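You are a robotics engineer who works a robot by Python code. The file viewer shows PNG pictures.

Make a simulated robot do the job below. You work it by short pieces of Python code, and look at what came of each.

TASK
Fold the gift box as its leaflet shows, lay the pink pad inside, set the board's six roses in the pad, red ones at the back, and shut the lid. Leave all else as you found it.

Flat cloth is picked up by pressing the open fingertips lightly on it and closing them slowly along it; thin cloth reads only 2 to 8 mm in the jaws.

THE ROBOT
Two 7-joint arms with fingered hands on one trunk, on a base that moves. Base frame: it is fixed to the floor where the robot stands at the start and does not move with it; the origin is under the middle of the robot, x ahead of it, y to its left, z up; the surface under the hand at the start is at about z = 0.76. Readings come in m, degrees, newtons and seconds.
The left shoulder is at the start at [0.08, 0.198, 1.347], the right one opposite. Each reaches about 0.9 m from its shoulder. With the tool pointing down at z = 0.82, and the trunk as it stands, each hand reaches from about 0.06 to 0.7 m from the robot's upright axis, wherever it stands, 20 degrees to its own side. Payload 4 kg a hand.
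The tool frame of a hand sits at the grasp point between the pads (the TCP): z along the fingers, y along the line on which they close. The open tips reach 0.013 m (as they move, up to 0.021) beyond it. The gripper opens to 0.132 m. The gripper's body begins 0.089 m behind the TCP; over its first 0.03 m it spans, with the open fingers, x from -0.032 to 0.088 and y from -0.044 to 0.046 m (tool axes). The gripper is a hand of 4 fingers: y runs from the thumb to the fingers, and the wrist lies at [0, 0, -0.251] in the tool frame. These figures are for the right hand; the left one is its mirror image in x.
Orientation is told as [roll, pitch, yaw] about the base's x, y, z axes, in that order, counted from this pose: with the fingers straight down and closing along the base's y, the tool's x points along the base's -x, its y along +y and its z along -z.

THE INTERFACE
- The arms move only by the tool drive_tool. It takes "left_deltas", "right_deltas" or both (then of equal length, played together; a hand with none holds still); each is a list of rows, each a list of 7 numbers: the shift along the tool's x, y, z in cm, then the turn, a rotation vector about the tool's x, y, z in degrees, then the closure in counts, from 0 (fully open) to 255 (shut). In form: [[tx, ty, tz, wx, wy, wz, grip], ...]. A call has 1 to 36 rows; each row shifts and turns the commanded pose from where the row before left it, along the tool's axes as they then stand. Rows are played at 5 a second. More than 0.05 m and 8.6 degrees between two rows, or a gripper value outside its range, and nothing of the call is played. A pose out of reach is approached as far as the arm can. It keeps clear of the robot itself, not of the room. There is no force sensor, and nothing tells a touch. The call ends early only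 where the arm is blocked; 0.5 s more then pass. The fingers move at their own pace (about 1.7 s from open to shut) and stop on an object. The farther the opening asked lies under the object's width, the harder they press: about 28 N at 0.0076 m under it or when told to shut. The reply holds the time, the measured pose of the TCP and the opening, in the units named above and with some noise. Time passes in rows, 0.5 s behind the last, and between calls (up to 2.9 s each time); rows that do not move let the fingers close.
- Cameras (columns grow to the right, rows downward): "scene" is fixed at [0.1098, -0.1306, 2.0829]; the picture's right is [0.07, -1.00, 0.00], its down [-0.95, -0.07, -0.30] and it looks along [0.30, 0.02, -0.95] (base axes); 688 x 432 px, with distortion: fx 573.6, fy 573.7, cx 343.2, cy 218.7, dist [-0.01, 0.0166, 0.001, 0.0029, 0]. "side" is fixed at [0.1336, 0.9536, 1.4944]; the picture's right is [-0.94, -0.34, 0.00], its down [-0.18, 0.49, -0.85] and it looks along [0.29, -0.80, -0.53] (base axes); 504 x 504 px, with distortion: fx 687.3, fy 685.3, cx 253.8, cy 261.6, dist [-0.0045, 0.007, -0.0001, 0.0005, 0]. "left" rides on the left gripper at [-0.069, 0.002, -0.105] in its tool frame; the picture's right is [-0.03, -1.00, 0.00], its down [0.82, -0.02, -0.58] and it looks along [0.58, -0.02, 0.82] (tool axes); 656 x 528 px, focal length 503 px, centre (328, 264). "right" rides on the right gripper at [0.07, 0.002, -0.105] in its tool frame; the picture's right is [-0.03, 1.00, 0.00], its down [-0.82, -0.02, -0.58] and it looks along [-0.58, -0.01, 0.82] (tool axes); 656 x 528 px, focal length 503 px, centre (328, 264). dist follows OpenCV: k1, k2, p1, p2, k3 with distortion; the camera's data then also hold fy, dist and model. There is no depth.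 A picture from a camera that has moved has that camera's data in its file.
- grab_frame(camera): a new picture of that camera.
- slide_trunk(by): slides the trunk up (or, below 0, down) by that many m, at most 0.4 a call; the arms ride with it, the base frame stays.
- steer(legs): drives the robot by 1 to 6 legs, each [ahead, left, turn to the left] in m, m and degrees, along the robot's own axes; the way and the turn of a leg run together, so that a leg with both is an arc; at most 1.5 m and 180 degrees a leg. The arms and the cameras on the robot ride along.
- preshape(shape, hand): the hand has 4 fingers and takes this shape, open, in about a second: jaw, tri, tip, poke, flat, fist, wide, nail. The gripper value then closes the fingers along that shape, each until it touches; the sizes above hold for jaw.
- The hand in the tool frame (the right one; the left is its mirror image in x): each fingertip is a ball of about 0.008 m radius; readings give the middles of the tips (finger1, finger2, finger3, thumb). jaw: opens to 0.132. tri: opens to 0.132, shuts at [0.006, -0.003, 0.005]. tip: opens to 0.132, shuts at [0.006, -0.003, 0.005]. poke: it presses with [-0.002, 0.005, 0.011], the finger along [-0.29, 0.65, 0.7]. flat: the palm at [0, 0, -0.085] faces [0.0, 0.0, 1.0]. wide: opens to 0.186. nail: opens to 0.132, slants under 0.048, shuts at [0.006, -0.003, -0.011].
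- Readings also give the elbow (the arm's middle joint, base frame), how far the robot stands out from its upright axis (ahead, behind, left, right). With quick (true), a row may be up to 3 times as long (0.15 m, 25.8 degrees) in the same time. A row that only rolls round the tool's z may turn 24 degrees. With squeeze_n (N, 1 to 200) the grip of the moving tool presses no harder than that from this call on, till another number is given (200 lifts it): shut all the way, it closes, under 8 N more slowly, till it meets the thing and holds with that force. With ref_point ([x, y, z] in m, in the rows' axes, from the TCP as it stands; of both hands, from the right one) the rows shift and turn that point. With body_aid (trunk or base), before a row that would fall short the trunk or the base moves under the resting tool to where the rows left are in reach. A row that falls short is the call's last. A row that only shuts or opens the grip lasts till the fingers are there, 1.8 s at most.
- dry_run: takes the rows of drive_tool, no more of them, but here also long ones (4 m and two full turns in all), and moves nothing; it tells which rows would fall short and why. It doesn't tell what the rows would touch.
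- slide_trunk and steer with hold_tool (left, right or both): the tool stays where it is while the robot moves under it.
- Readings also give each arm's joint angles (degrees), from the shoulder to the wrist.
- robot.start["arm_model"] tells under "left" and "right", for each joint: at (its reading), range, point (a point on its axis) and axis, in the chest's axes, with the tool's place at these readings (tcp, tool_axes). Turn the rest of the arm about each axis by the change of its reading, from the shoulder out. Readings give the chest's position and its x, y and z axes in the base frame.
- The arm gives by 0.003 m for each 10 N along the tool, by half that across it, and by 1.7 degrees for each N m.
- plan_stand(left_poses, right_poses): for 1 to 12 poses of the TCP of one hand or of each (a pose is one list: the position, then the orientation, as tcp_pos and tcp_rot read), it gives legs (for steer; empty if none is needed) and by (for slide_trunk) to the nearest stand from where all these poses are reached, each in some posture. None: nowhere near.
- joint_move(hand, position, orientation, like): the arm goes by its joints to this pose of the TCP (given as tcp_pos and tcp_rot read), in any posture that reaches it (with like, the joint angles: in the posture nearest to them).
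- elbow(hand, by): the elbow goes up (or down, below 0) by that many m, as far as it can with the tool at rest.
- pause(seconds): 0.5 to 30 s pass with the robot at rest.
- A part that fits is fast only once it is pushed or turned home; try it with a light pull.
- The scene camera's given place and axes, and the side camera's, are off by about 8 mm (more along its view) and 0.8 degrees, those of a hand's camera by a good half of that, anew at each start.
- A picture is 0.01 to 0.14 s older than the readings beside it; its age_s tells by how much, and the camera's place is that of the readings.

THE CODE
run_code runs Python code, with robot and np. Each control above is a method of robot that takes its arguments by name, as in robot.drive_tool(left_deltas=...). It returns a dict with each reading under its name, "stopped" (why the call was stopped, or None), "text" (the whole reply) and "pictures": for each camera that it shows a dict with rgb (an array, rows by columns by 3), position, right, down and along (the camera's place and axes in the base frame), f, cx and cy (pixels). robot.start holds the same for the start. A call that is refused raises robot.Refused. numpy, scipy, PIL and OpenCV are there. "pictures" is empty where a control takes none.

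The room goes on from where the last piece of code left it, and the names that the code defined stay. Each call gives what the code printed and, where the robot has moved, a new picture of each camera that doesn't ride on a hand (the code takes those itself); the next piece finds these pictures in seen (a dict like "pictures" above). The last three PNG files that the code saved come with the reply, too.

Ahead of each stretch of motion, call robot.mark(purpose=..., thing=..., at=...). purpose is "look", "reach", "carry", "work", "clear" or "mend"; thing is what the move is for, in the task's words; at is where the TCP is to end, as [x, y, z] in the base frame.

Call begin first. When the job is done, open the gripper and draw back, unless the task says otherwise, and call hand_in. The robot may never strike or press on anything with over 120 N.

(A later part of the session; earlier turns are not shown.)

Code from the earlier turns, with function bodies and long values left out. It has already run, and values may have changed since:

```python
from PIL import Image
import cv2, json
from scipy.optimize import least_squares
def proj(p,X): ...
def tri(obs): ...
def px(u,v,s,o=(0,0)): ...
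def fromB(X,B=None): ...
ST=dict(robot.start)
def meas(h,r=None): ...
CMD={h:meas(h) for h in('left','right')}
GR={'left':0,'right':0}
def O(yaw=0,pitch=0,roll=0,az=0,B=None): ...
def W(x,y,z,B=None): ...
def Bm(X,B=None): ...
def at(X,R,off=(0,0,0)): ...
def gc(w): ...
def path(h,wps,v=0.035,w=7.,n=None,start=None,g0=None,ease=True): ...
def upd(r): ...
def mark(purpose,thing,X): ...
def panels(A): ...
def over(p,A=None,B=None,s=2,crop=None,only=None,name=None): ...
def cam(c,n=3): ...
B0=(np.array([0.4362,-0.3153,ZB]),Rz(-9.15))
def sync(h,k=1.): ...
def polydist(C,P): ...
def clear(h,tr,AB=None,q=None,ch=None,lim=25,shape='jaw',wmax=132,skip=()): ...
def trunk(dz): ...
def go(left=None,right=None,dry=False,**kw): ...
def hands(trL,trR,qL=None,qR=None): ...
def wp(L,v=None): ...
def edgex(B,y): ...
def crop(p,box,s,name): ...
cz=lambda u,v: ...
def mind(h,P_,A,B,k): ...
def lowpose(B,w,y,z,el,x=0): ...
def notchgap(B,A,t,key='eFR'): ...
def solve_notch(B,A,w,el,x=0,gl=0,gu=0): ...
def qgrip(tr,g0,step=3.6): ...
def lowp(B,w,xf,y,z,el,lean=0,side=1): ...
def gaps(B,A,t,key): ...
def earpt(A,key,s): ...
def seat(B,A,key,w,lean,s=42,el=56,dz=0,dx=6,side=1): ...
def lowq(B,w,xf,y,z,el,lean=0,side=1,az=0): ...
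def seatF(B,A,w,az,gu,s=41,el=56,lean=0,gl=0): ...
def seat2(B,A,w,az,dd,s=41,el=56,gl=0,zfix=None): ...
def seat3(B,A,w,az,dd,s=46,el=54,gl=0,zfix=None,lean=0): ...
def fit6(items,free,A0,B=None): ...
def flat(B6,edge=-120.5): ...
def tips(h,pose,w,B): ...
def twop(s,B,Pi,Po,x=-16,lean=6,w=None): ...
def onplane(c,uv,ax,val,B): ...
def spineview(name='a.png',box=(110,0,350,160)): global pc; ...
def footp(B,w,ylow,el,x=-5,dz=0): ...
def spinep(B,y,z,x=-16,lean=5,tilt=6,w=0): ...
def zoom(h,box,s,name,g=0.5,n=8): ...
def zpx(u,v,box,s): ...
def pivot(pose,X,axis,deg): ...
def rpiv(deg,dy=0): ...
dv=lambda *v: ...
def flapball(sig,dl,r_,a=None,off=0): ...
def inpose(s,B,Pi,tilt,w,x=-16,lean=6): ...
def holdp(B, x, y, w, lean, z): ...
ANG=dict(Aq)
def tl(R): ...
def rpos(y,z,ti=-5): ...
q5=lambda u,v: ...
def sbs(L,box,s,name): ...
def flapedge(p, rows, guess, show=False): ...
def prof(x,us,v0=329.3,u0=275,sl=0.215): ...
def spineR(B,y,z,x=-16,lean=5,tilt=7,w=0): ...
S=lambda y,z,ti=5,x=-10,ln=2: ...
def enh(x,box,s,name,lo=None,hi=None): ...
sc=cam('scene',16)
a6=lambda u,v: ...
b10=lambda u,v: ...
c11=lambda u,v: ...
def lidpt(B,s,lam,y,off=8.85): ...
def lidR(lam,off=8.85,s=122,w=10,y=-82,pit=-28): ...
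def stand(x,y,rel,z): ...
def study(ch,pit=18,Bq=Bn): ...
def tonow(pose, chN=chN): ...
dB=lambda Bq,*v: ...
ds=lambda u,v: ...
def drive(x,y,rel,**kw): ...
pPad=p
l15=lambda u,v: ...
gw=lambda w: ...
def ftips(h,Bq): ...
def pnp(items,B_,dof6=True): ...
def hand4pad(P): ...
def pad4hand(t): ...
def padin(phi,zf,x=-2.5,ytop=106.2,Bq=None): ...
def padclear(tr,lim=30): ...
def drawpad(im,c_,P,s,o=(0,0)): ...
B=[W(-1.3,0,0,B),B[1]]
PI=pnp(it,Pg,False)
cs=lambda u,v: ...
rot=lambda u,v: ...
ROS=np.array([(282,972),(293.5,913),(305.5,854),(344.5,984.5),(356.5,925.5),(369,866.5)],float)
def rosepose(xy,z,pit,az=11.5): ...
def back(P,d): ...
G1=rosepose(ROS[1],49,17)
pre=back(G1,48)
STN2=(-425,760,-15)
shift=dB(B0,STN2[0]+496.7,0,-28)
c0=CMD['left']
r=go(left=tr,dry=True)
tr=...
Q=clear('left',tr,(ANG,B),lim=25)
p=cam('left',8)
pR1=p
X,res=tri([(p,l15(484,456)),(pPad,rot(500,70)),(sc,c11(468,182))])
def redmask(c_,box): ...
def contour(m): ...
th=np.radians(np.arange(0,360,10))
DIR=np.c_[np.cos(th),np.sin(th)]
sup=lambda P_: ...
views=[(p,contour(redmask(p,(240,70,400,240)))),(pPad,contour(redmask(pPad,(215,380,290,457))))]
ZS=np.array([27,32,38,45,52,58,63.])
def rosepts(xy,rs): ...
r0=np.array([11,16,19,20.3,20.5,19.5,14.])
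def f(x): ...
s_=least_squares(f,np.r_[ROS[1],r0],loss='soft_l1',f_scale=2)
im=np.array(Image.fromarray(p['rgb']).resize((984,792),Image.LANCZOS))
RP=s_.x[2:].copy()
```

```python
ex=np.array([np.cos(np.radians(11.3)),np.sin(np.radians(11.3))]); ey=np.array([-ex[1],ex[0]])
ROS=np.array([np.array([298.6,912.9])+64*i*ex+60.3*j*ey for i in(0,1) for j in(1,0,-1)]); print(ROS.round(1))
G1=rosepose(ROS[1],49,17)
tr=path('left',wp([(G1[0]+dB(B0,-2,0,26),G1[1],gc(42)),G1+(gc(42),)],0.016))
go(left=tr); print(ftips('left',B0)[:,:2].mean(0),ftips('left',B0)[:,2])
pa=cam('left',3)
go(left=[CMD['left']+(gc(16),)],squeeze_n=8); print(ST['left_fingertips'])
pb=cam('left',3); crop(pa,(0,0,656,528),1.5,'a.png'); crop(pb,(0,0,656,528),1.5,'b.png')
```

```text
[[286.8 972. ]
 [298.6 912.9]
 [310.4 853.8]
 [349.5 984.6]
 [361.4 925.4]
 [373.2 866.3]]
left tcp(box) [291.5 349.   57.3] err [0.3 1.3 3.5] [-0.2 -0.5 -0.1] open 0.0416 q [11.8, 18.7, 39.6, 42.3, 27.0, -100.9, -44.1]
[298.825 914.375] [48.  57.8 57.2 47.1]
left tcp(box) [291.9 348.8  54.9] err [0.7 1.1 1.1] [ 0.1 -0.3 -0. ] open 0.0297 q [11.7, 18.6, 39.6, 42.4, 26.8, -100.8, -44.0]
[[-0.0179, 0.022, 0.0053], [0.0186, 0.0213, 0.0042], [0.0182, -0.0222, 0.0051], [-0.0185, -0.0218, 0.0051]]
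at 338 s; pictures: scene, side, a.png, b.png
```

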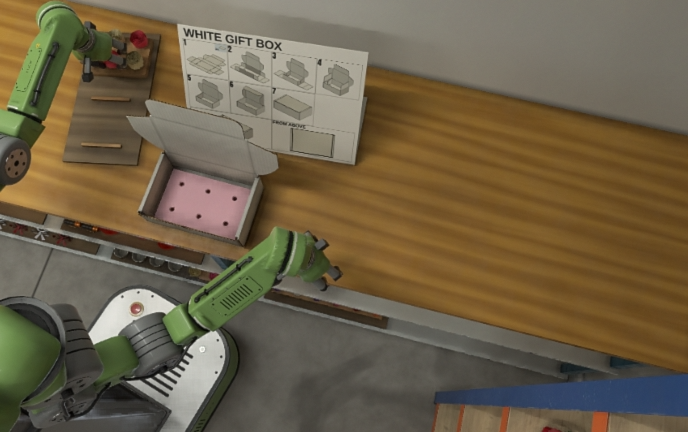

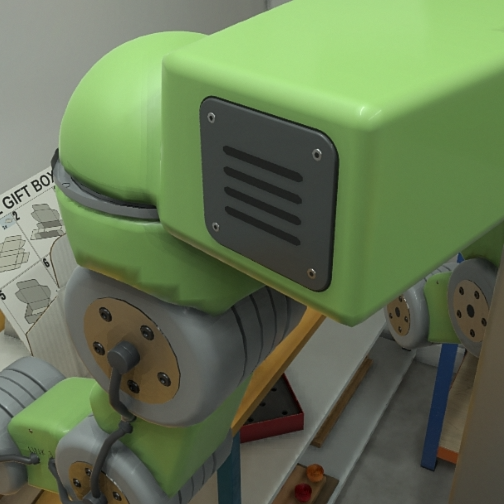

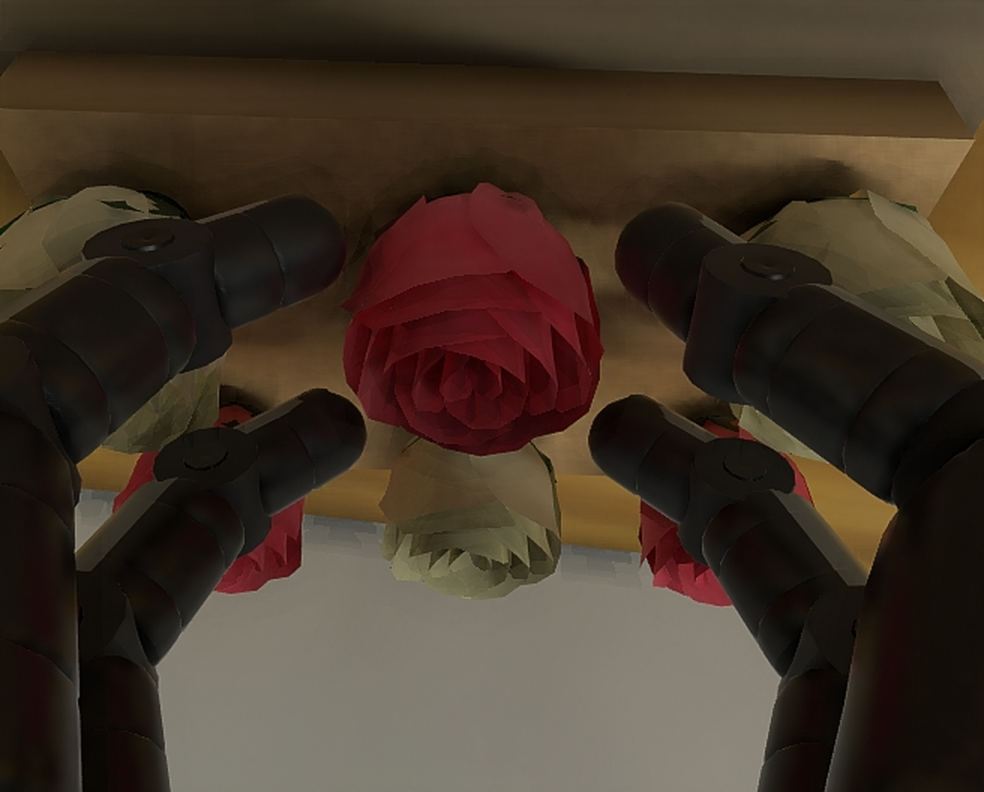

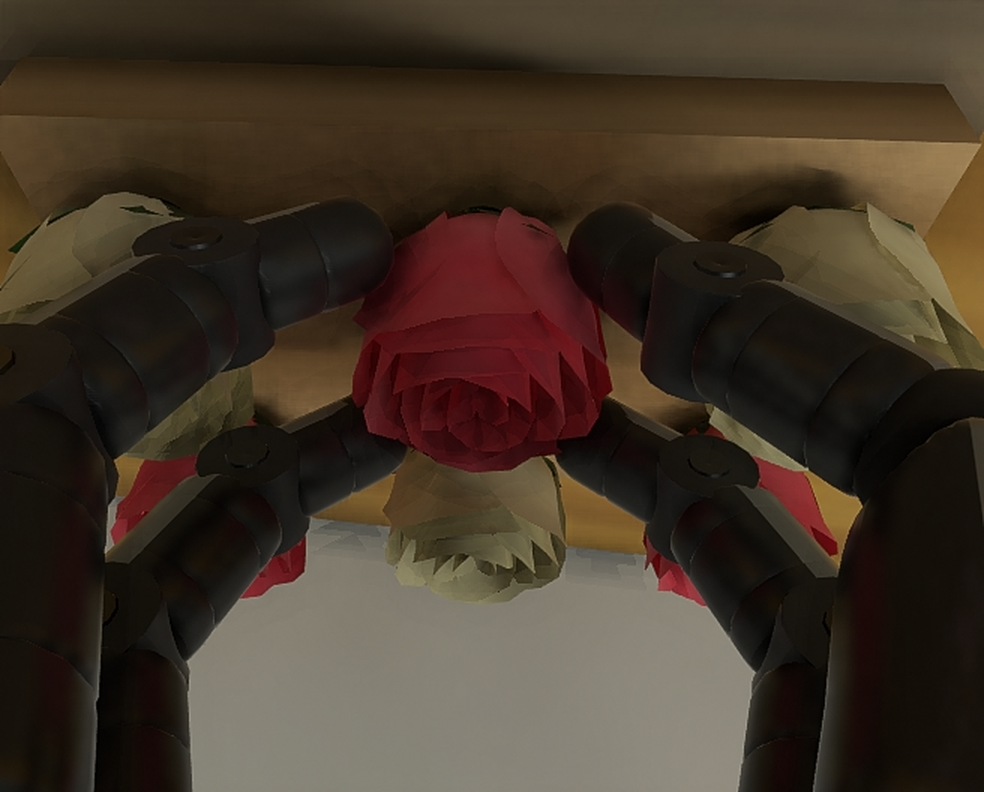

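```python
Hg=meas('left'); c0=CMD['left']; g=GR['left']
mark('carry','red rose 1',W(27.7,-0.4,50,B))
tr=[(c0[0]+[0,0,dz/1000],c0[1],g) for dz in (5,14,27,42)]
go(left=tr); print(ST['left_fingertips'])
p=cam('left',6); crop(p,(0,0,656,528),1.5,'a.png'); enh(p,(250,40,390,200),6,'b.png'); crop(cam('scene',3),(60,0,180,100),7,'c.png')
```

```text
left tcp(box) [291.1 347.2  96.5] err [-0.1 -0.5  0.7] [-0.1 -0.1  0. ] open 0.0297 q [11.6, 18.1, 44.9, 42.7, 30.3, -108.2, -40.9]
[[-0.018, 0.0213, 0.0043], [0.0178, 0.0198, 0.004], [0.0177, -0.0217, 0.0037], [-0.0195, -0.0212, 0.0055]]
at 340 s; pictures: scene, side, a.png, b.png, c.png
```

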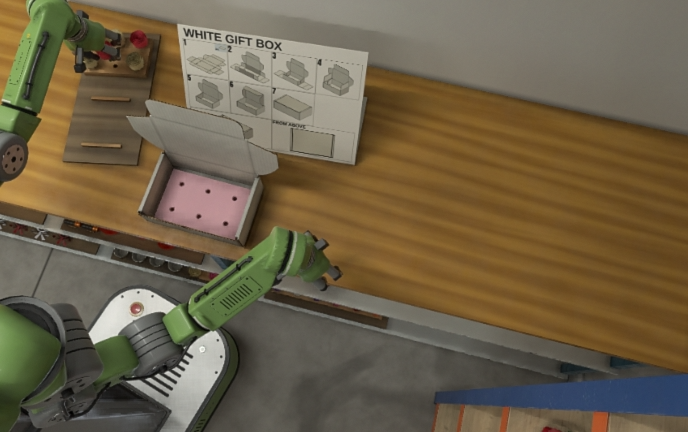

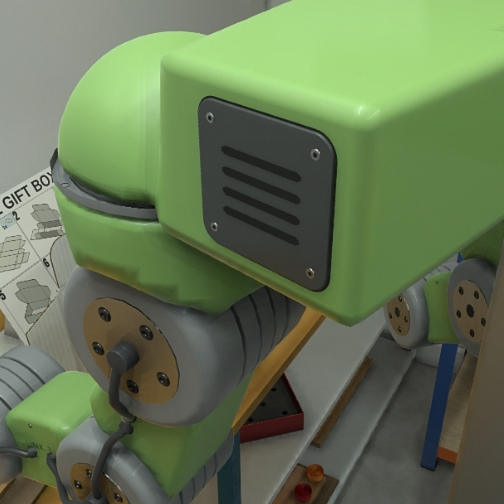

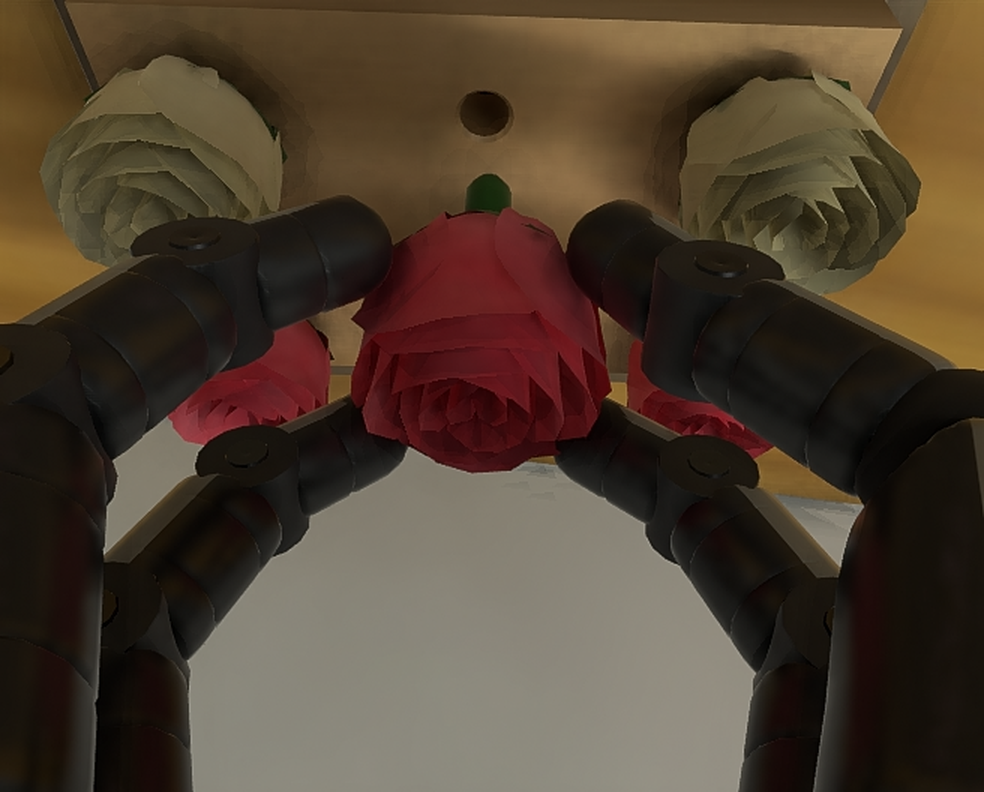

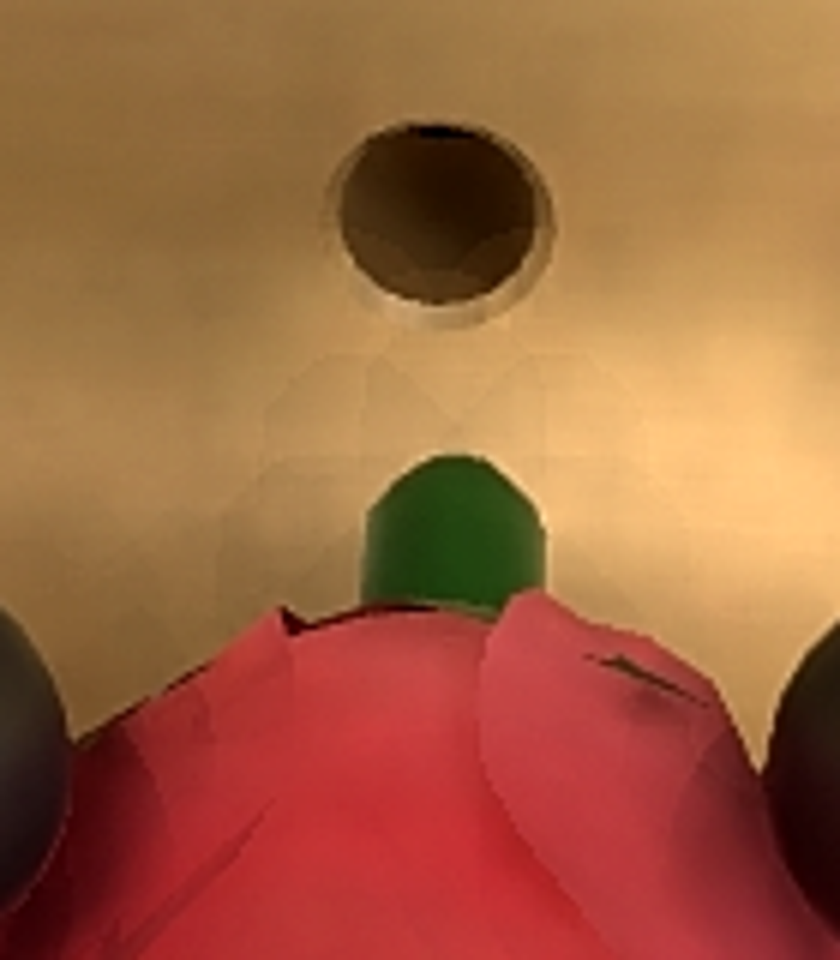

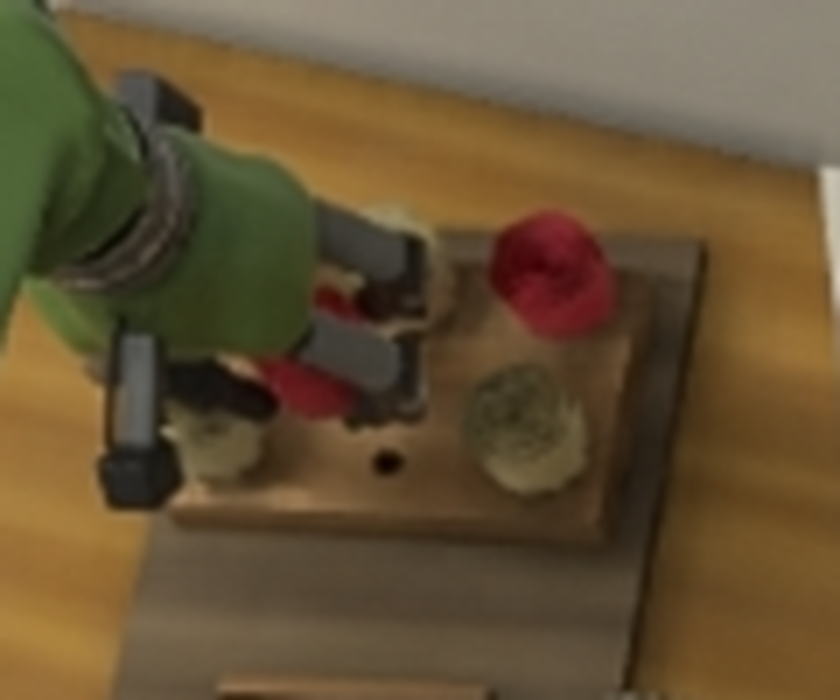

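```python
e6=lambda u,v:px(u,v,6,(250,40))
print('hole',onplane(p,e6(440,222),2,22.5,B0).round(1),[onplane(p,e6(*uv),2,21.7,B0).round(1) for uv in [(340,212),(537,212)]])
Hn=meas('left'); dH=Bm(Hn[0],B0)-Bm(Hg[0],B0); print('lift',dH,'cage',Bm(Hn[0]+Hn[1]@[0,0,.005],B0),'cam',Bm(p['position'],B0))
for z in (42,46,50,54): print(z,'tip',onplane(p,e6(455,457),2,z,B0).round(1),'shoulder',[onplane(p,e6(*uv),2,z,B0).round(1) for uv in [(364,530),(545,532)]])
for z in (100,104,108): print(z,'top',onplane(p,l15(478,408),2,z,B0).round(1))
for z in (58,62,66): print(z,'top before',onplane(pa,l15(472,388),2,z,B0).round(1),onplane(pR1,l15(484,280),2,z,B0).round(1))
```

```text
hole [297.6 912.2  22.5] [array([298.8, 906.7,  21.7]), array([296.2, 917.4,  21.7])]
lift [-0.9 -1.6 41.6] cage [298.5 912.4  91.7] cam [203.7 894.7 175.3]
42 tip [298.7 913.6  42. ] shoulder [array([304.4, 909.9,  42. ]), array([302.3, 919.3,  42. ])]
46 tip [295.9 913.1  46. ] shoulder [array([301.3, 909.4,  46. ]), array([299.3, 918.6,  46. ])]
50 tip [293.  912.5  50. ] shoulder [array([298.3, 909. ,  50. ]), array([296.3, 917.9,  50. ])]
54 tip [290.2 911.9  54. ] shoulder [array([295.3, 908.5,  54. ]), array([293.4, 917.1,  54. ])]
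100 top [303.  913.7 100. ]
104 top [297.7 912.7 104. ]
108 top [292.4 911.7 108. ]
58 top before [301.9 914.1  58. ] [298.4 912.9  58. ]
62 top before [296.8 913.2  62. ] [294.7 912.1  62. ]
66 top before [291.7 912.3  66. ] [290.9 911.4  66. ]
at 340 s; pictures: none, as the robot has not moved
```

```python
tipH=Hn[1].T@(W(296.8,913.3,48,B0)-Hn[0])*1000; print(tipH)
HB={ (i,j):Bm(W(j*67.5,-i*33,0,PI),B)[:2] for i in(1,-1) for j in(1,0,-1)}; print(HB)
def holepose(xy,ztip,pit,tipH,az=0,roll=0): return at(W(xy[0],xy[1],ztip,B),O(yaw=180,pitch=-pit,az=az,roll=roll,B=B),tipH)
def via(x,y,z,pit,az): return at(W(x,y,z,B0),O(yaw=180,pitch=-pit,az=az,B=B0),(0,0,5))
def carry(hov,g,pit,start=None):
    top=(hov[0]+dB(B,-6,22,48),hov[1])
    y0=Bm(top[0],B0)[1]; L=[via(170,872,128,min(pit,14),10),via(40,778,138,7,4)]
    if y0<630: L+=[via(14,682,138,11,0)]
    return path('left',wp([a+(g,) for a in L],0.042)+wp([top+(g,)],0.038)+wp([hov+(g,)],0.024),w=7,start=start)
sync('left'); hov=holepose(HB[(1,0)],19+9,17,tipH); tr=carry(hov,g,17)
def stemclear(tr,tipH):
    obs={k:fromB(P/1000,B) for k,P in panels(ANG).items() if k in('sL','bL','dL','F','lid','K','bR')}
    C=np.array([t[0]+t[1]@tipH/1000 for t in tr]); C=np.concatenate([np.linspace(C[i],C[i+1],5) for i in range(len(C)-1)]); print('  stem',{k:round(polydist(C,Q_).min()*1000) for k,Q_ in obs.items()})
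print(len(tr)); Q=clear('left',tr,(ANG,B),lim=25,wmax=30/(1-g/255)); stemclear(tr,tipH); print(Q[::2].round(0)); print(hands(tr,[CMD['right']+(GR['right'],)])); r=go(left=tr,dry=True)
```

```text
[-14.25565901  -1.26330274  46.35545644]
{(1, 1): array([28. , 67.1]), (1, 0): array([27.7, -0.4]), (1, -1): array([ 27.3, -67.9]), (-1, 1): array([-38. ,  67.4]), (-1, 0): array([-38.3,  -0.1]), (-1, -1): array([-38.7, -67.6])}
16
left maxerr 0.0 at 9 margins [ 67.  34.  13.  43. 105.  13. 133.] end [ -40.   -3.   53.   60.   29. -124.    4.] maxstep 9.0
   {'dL/fing': (16, 6)}
  stem {'F': 92, 'K': 49, 'lid': 56, 'sL': 21, 'bL': 22, 'dL': 73, 'bR': 114}
[[  11.   14.   49.   45.   32. -112.  -39.]
 [   8.   -3.   63.   55.   39. -125.  -30.]
 [   2.  -19.   75.   62.   46. -135.  -20.]
 [  -6.  -29.   81.   69.   56. -148.   -4.]
 [ -18.  -32.   82.   70.   57. -150.    6.]
 [ -31.  -22.   75.   67.   48. -145.   10.]
 [ -39.   -9.   63.   63.   36. -135.    8.]
 [ -40.   -3.   55.   60.   31. -126.    5.]]
(154, 15, 'wrist', 'fore')
dry 16 every row is in reach
left fingertips at the last pose, as now bent (base frame): [[0.535, 0.226, 0.828], [0.569, 0.221, 0.839], [0.576, 0.261, 0.839], [0.541, 0.267, 0.827]]
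at 340 s; pictures: scene, side
```

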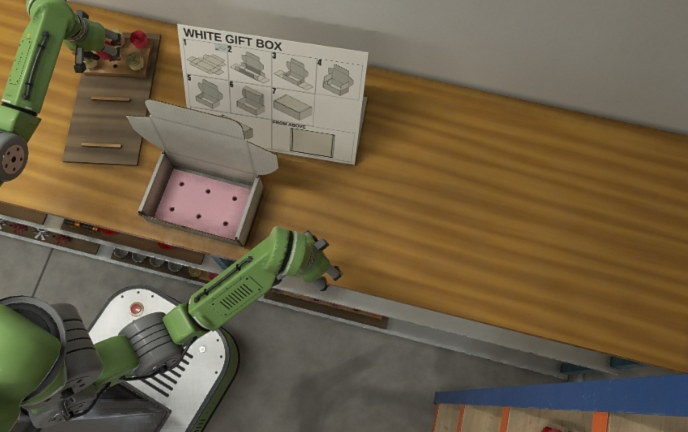

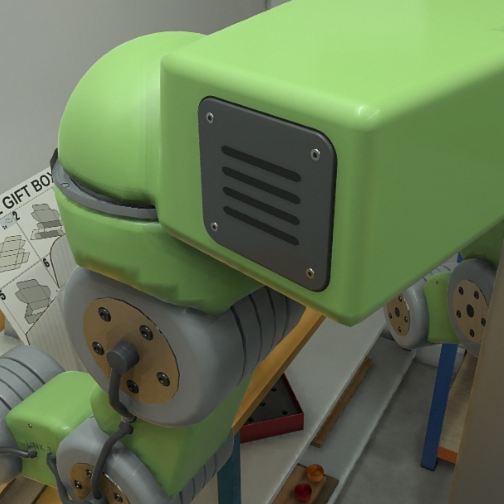

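```python
def carry(hov,g,pit,start=None):
    top=(hov[0]+dB(B,-6,22,48),hov[1])
    y0=Bm(top[0],B0)[1]; L=[via(165,874,128,min(pit,14),10),via(36,783,138,7,4)]
    if y0<630: L+=[via(12,682,138,11,0)]
    return path('left',wp([a+(g,) for a in L],0.042)+wp([top+(g,)],0.038)+wp([hov+(g,)],0.024),w=7,start=start)
tr=carry(hov,g,17); clear('left',tr,(ANG,B),lim=25,wmax=30/(1-g/255))
go(left=tr)
def lookin(key,tipH,name='a.png'):
    p=cam('left',5); Hn=meas('left'); im=np.array(Image.fromarray(p['rgb']).resize((984,792),Image.LANCZOS))
    for k,xy in HB.items():
        uv=(proj(p,np.array([W(xy[0]+7*np.cos(a),xy[1]+7*np.sin(a),19,B) for a in th]))+0.5)*1.5-0.5
        if np.abs(uv).max()<3000: cv2.polylines(im,[(uv*16).astype('int32')],True,(0,255,255),1,cv2.LINE_AA,4)
    T=Hn[0]+Hn[1]@tipH/1000; uv=(proj(p,T)+0.5)*1.5-0.5; cv2.circle(im,(int(uv[0]),int(uv[1])),2,(255,255,0),-1); Image.fromarray(im).save(name); print('tip',Bm(T,B),'hole',HB[key]); return p
p=lookin((1,0),tipH); enh(p,(250,30,390,170),7,'b.png')
```

```text
left maxerr 0.0 at 9 margins [ 67.  33.  12.  43. 105.  13. 133.] end [ -40.   -3.   53.   60.   29. -124.    4.] maxstep 9.0
   {'dL/fing': (22, 6)}
left tcp(box) [29.5 -1.  74.6] err [ 1.7  0.6 -1.9] [-0.1 -0.  -0. ] open 0.0288 q [-39.7, -8.1, 64.3, 51.1, 26.8, -119.2, 1.4]
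tip [29.4  0.1 26.1] hole [27.7 -0.4]
at 344 s; pictures: scene, side, a.png, b.png
```

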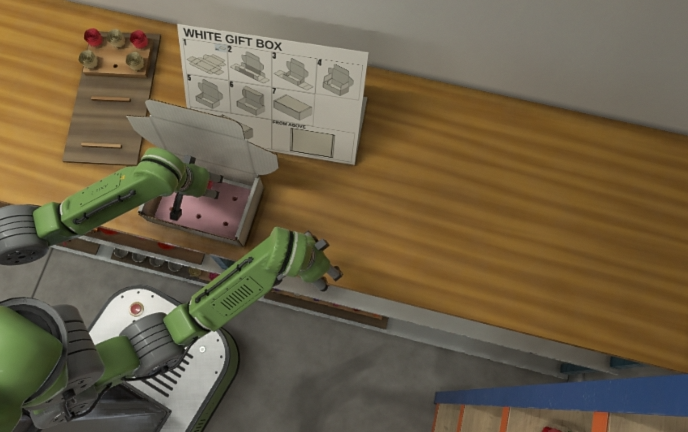

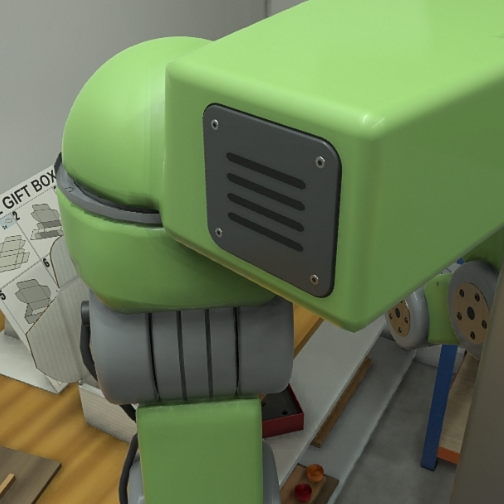

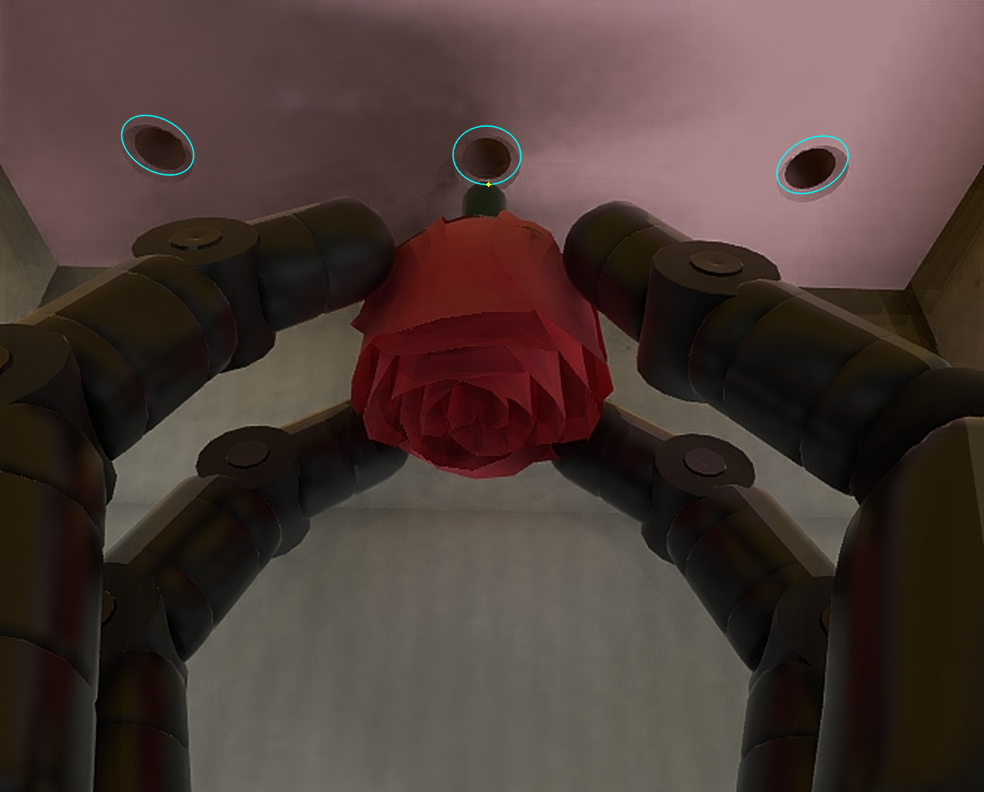

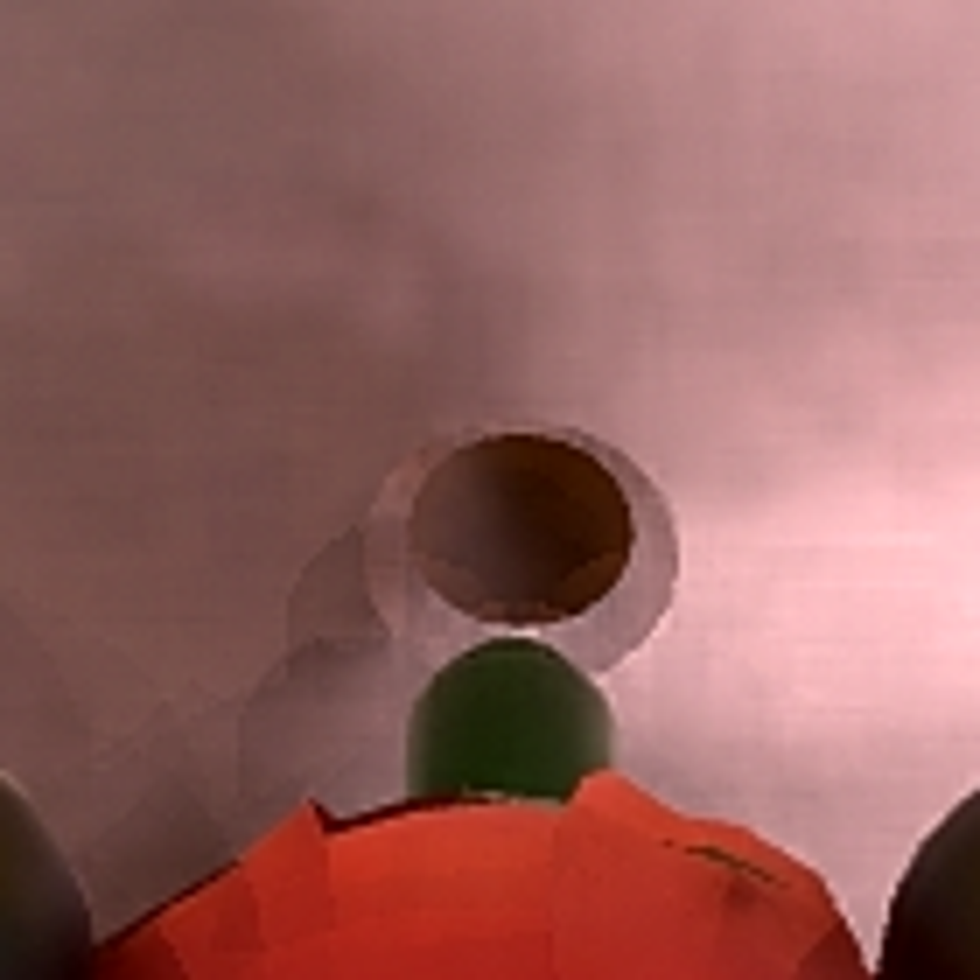

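```python
sync('left'); c0=CMD['left']
tr=[(c0[0]+dv(-1.2*min(1,k/3),0.3*min(1,k/3),-k),c0[1],g) for k in (3,8,14,20,25)]
go(left=tr); print(ST['left_fingertips'])
p=lookin((1,0),tipH); enh(p,(250,70,390,210),7,'b.png')
```

```text
left tcp(box) [27.4 -0.2 50.2] err [-0.9  0.5  0.6] [-0.1 -0.  -0. ] open 0.0299 q [-39.9, -8.2, 61.3, 51.1, 24.4, -114.7, -0.2]
[[-0.0183, 0.021, 0.0042], [0.0178, 0.0198, 0.004], [0.0179, -0.021, 0.0048], [-0.0182, -0.0204, 0.0045]]
tip [27.3  1.   1.7] hole [27.7 -0.4]
at 346 s; pictures: scene, side, a.png, b.png
```

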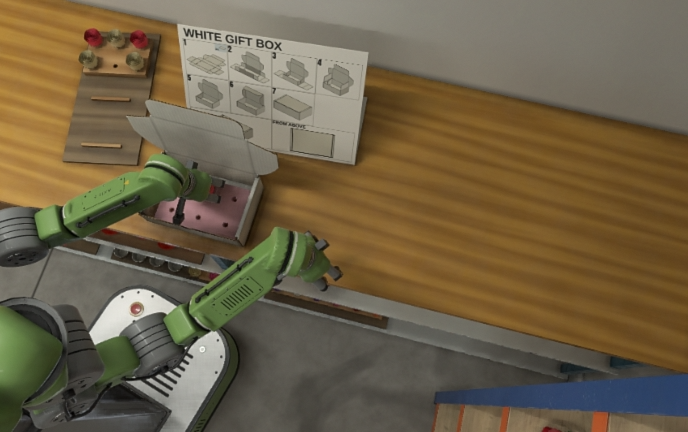

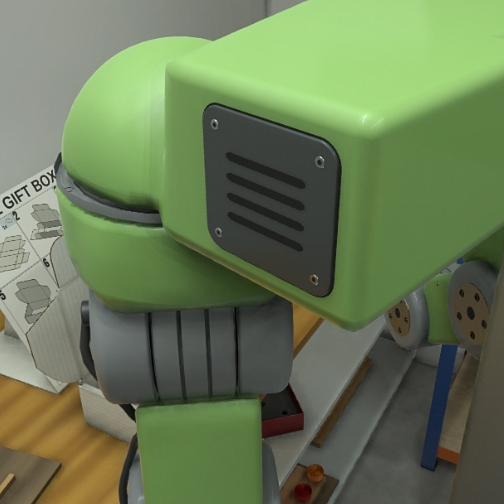

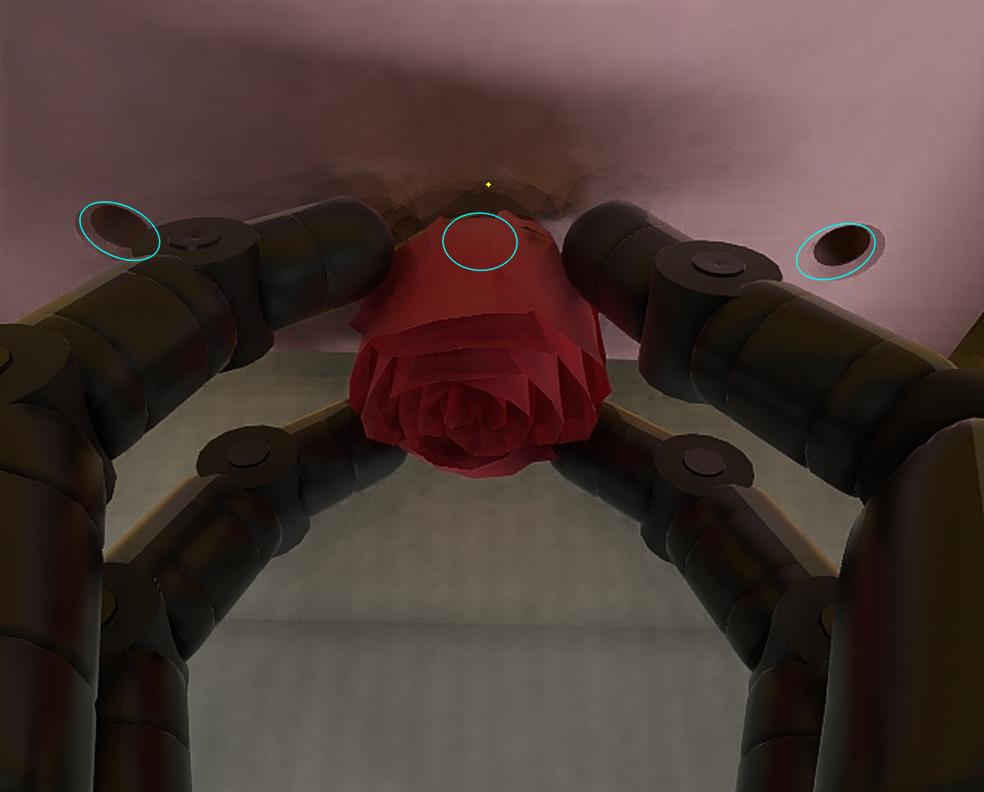

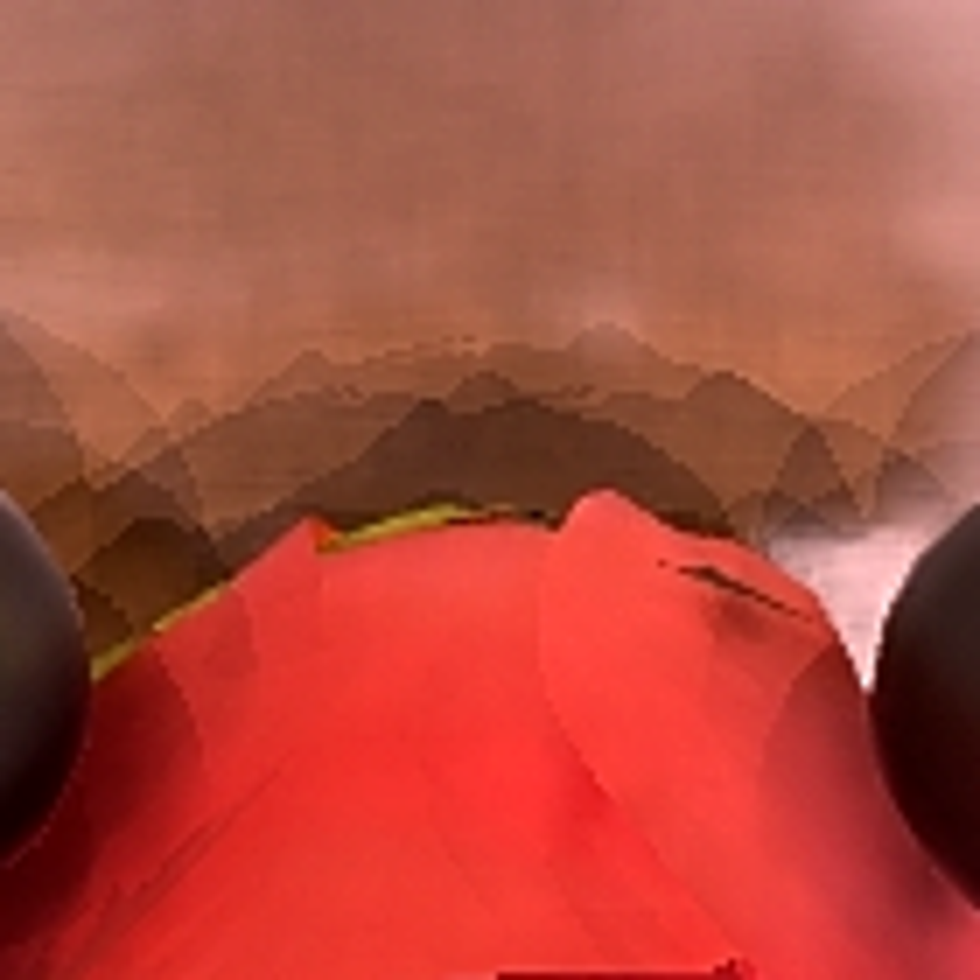

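```python
c0=CMD['left']; mark('work','red rose 1: press it home',c0[0]+dv(0,0,-4.5))
go(left=[(c0[0]+dv(0,0,-k),c0[1],g) for k in (2.5,4.5)]); print(ST['left_fingertips'])
p0=p; p=lookin((1,0),tipH); sbs((p0,p),(220,110,430,330),3,'b.png')
```

```text
left tcp(box) [26.2 -1.7 49.2] err [-2.  -1.   4.1] [-0.3 -0.1  0. ] open 0.0298 q [-40.0, -8.1, 60.9, 51.0, 24.0, -114.2, -0.4]
[[-0.0176, 0.0196, 0.0041], [0.0177, 0.0196, 0.0028], [0.0179, -0.021, 0.0048], [-0.0188, -0.02, 0.0044]]
tip [26.2 -0.7  0.7] hole [27.7 -0.4]
at 347 s; pictures: scene, side, a.png, b.png
```

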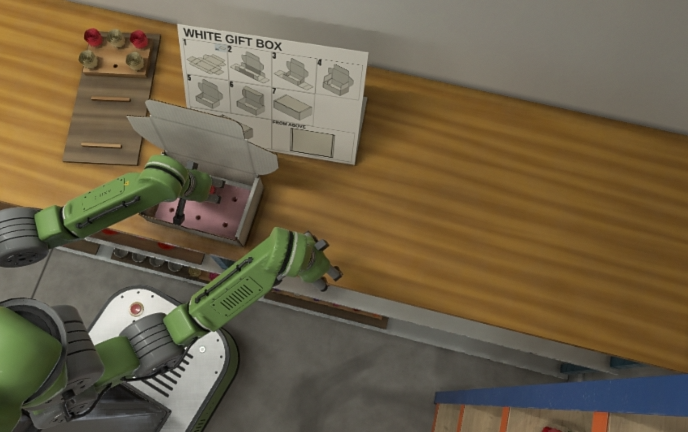

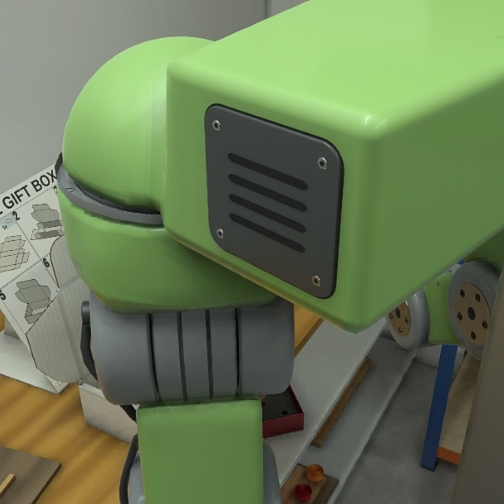

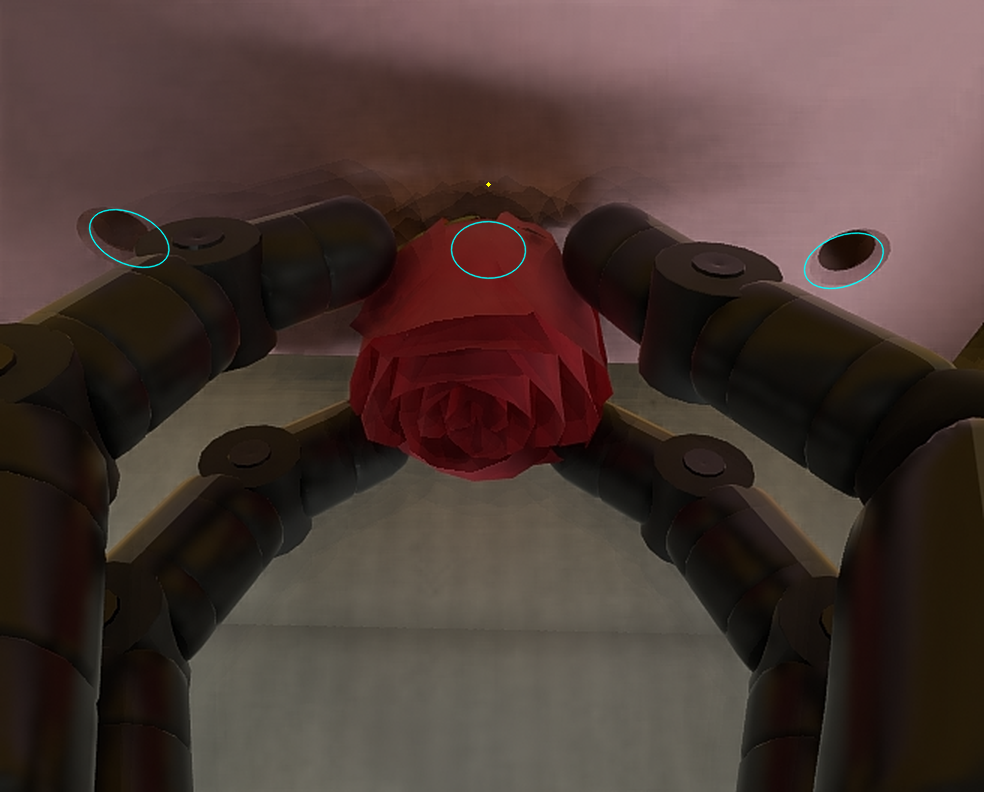

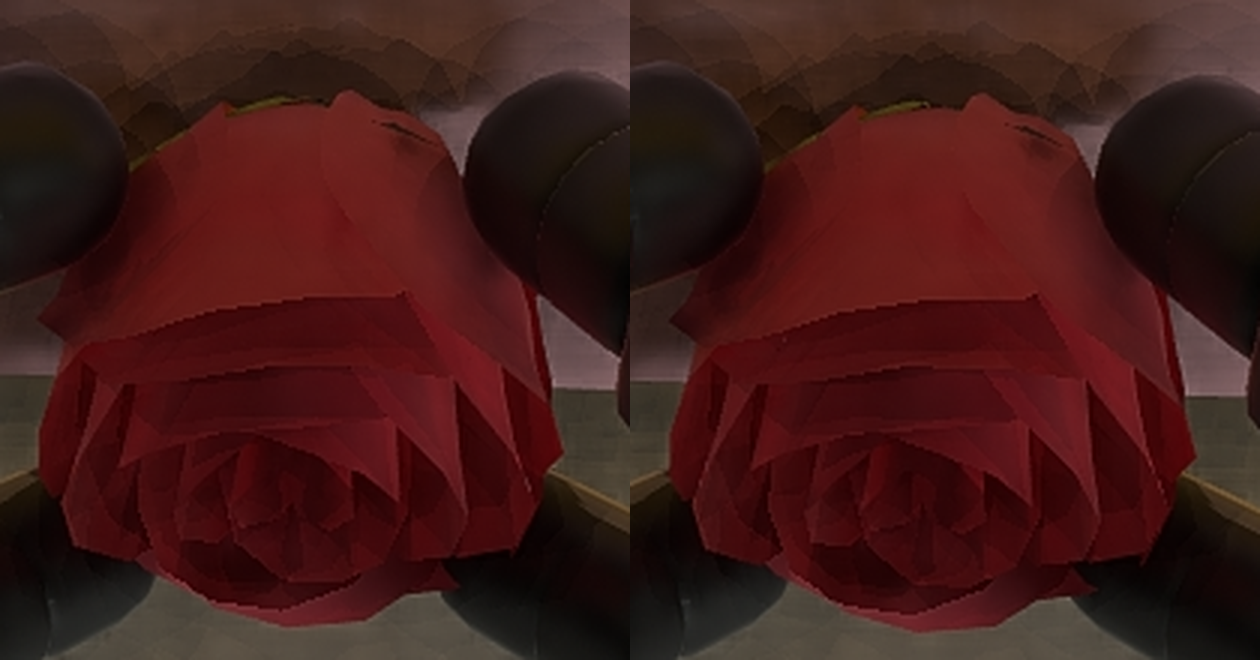

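```python
ROS=ROS+np.array([-0.7,-0.5]); WO=41
def leave(pre,pit,name):
    c0=CMD['left']; g=gc(WO); R_=c0[1]; pm=meas('left')[0]
    r0=(np.array([c0[0][0],c0[0][1],pm[2]-0.0005]),R_)
    rel=[r0+(g,),(r0[0]+[0,0,0.001],R_,g)]
    up=(r0[0]+dB(B,-2,0,30),R_); top=(r0[0]+dB(B,-8,22,62),R_); y0=Bm(top[0],B0)[1]
    L=([via(12,682,118,11,0)] if y0<630 else [])+[via(36,783,120,7,4),via(165,880+0.25*(Bm(pre[0],B0)[1]-910),118,min(pit,14),10),(pre[0]+dB(B0,-28,-5,24),pre[1])]
    tr=rel+path('left',wp([up+(g,)],0.018)+wp([top+(g,)],0.035)+wp([a+(g,) for a in L],0.043)+wp([pre+(g,)],0.025),w=7,start=rel[-1][:2],g0=g)
    Q=clear('left',tr,(ANG,B),lim=20); return tr
def prepose(i,pit,z=49):
    G=rosepose(ROS[i],z,pit); return G,(G[0]+dB(B0,-2,0,30),G[1])
G,pre=prepose(3,18); tr=leave(pre,18,''); print(len(tr))
mark('clear','red rose 1',tr[5][0]); go(left=tr[:2])
mark('reach','red rose (back left of the board)',G[0]); go(left=tr[2:])
def lookrose(i,name='a.png'):
    p=cam('left',4); im=np.array(Image.fromarray(p['rgb']).resize((984,792),Image.LANCZOS))
    uv=(proj(p,rosepts(ROS[i],RP))+0.5)*1.5-0.5; cv2.polylines(im,[cv2.convexHull(uv.astype('int32'))],True,(0,255,255),1)
    for xy in ROS:
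        uv=(proj(p,np.array([W(xy[0]+6.2*np.cos(a),xy[1]+6.2*np.sin(a),22.5,B0) for a in th]))+0.5)*1.5-0.5
        if np.abs(uv).max()<3000: cv2.polylines(im,[(uv*16).astype('int32')],True,(0,255,0),1,cv2.LINE_AA,4)
    Image.fromarray(im).save(name); return p
p=lookrose(3); over(cam('scene',4),ANG,B,s=6,crop=(125,130,285,255),only=['sL','sR','F','K'],name='b.png')
```

```text
left maxerr 0.0 at 0 margins [ 67.  33.  15.  37. 108.  17. 120.] end [ 19.  36.  24.  39.  28. -99. -52.] maxstep 9.0
   {}
21
left tcp(box) [26.6 -0.1 50.4] err [-1.7  0.6  0.7] [-0.1 -0.   0.1] open 0.0366 q [-40.0, -8.4, 61.5, 51.2, 24.5, -114.9, -0.1]
left tcp(box) [337.9 420.8  84. ] err [-0.1  1.1  0.2] [-0.   0.   0.1] open 0.0413 q [19.0, 32.5, 34.0, 32.3, 27.1, -97.0, -52.9]
at 353 s; pictures: scene, side, a.png, b.png
```

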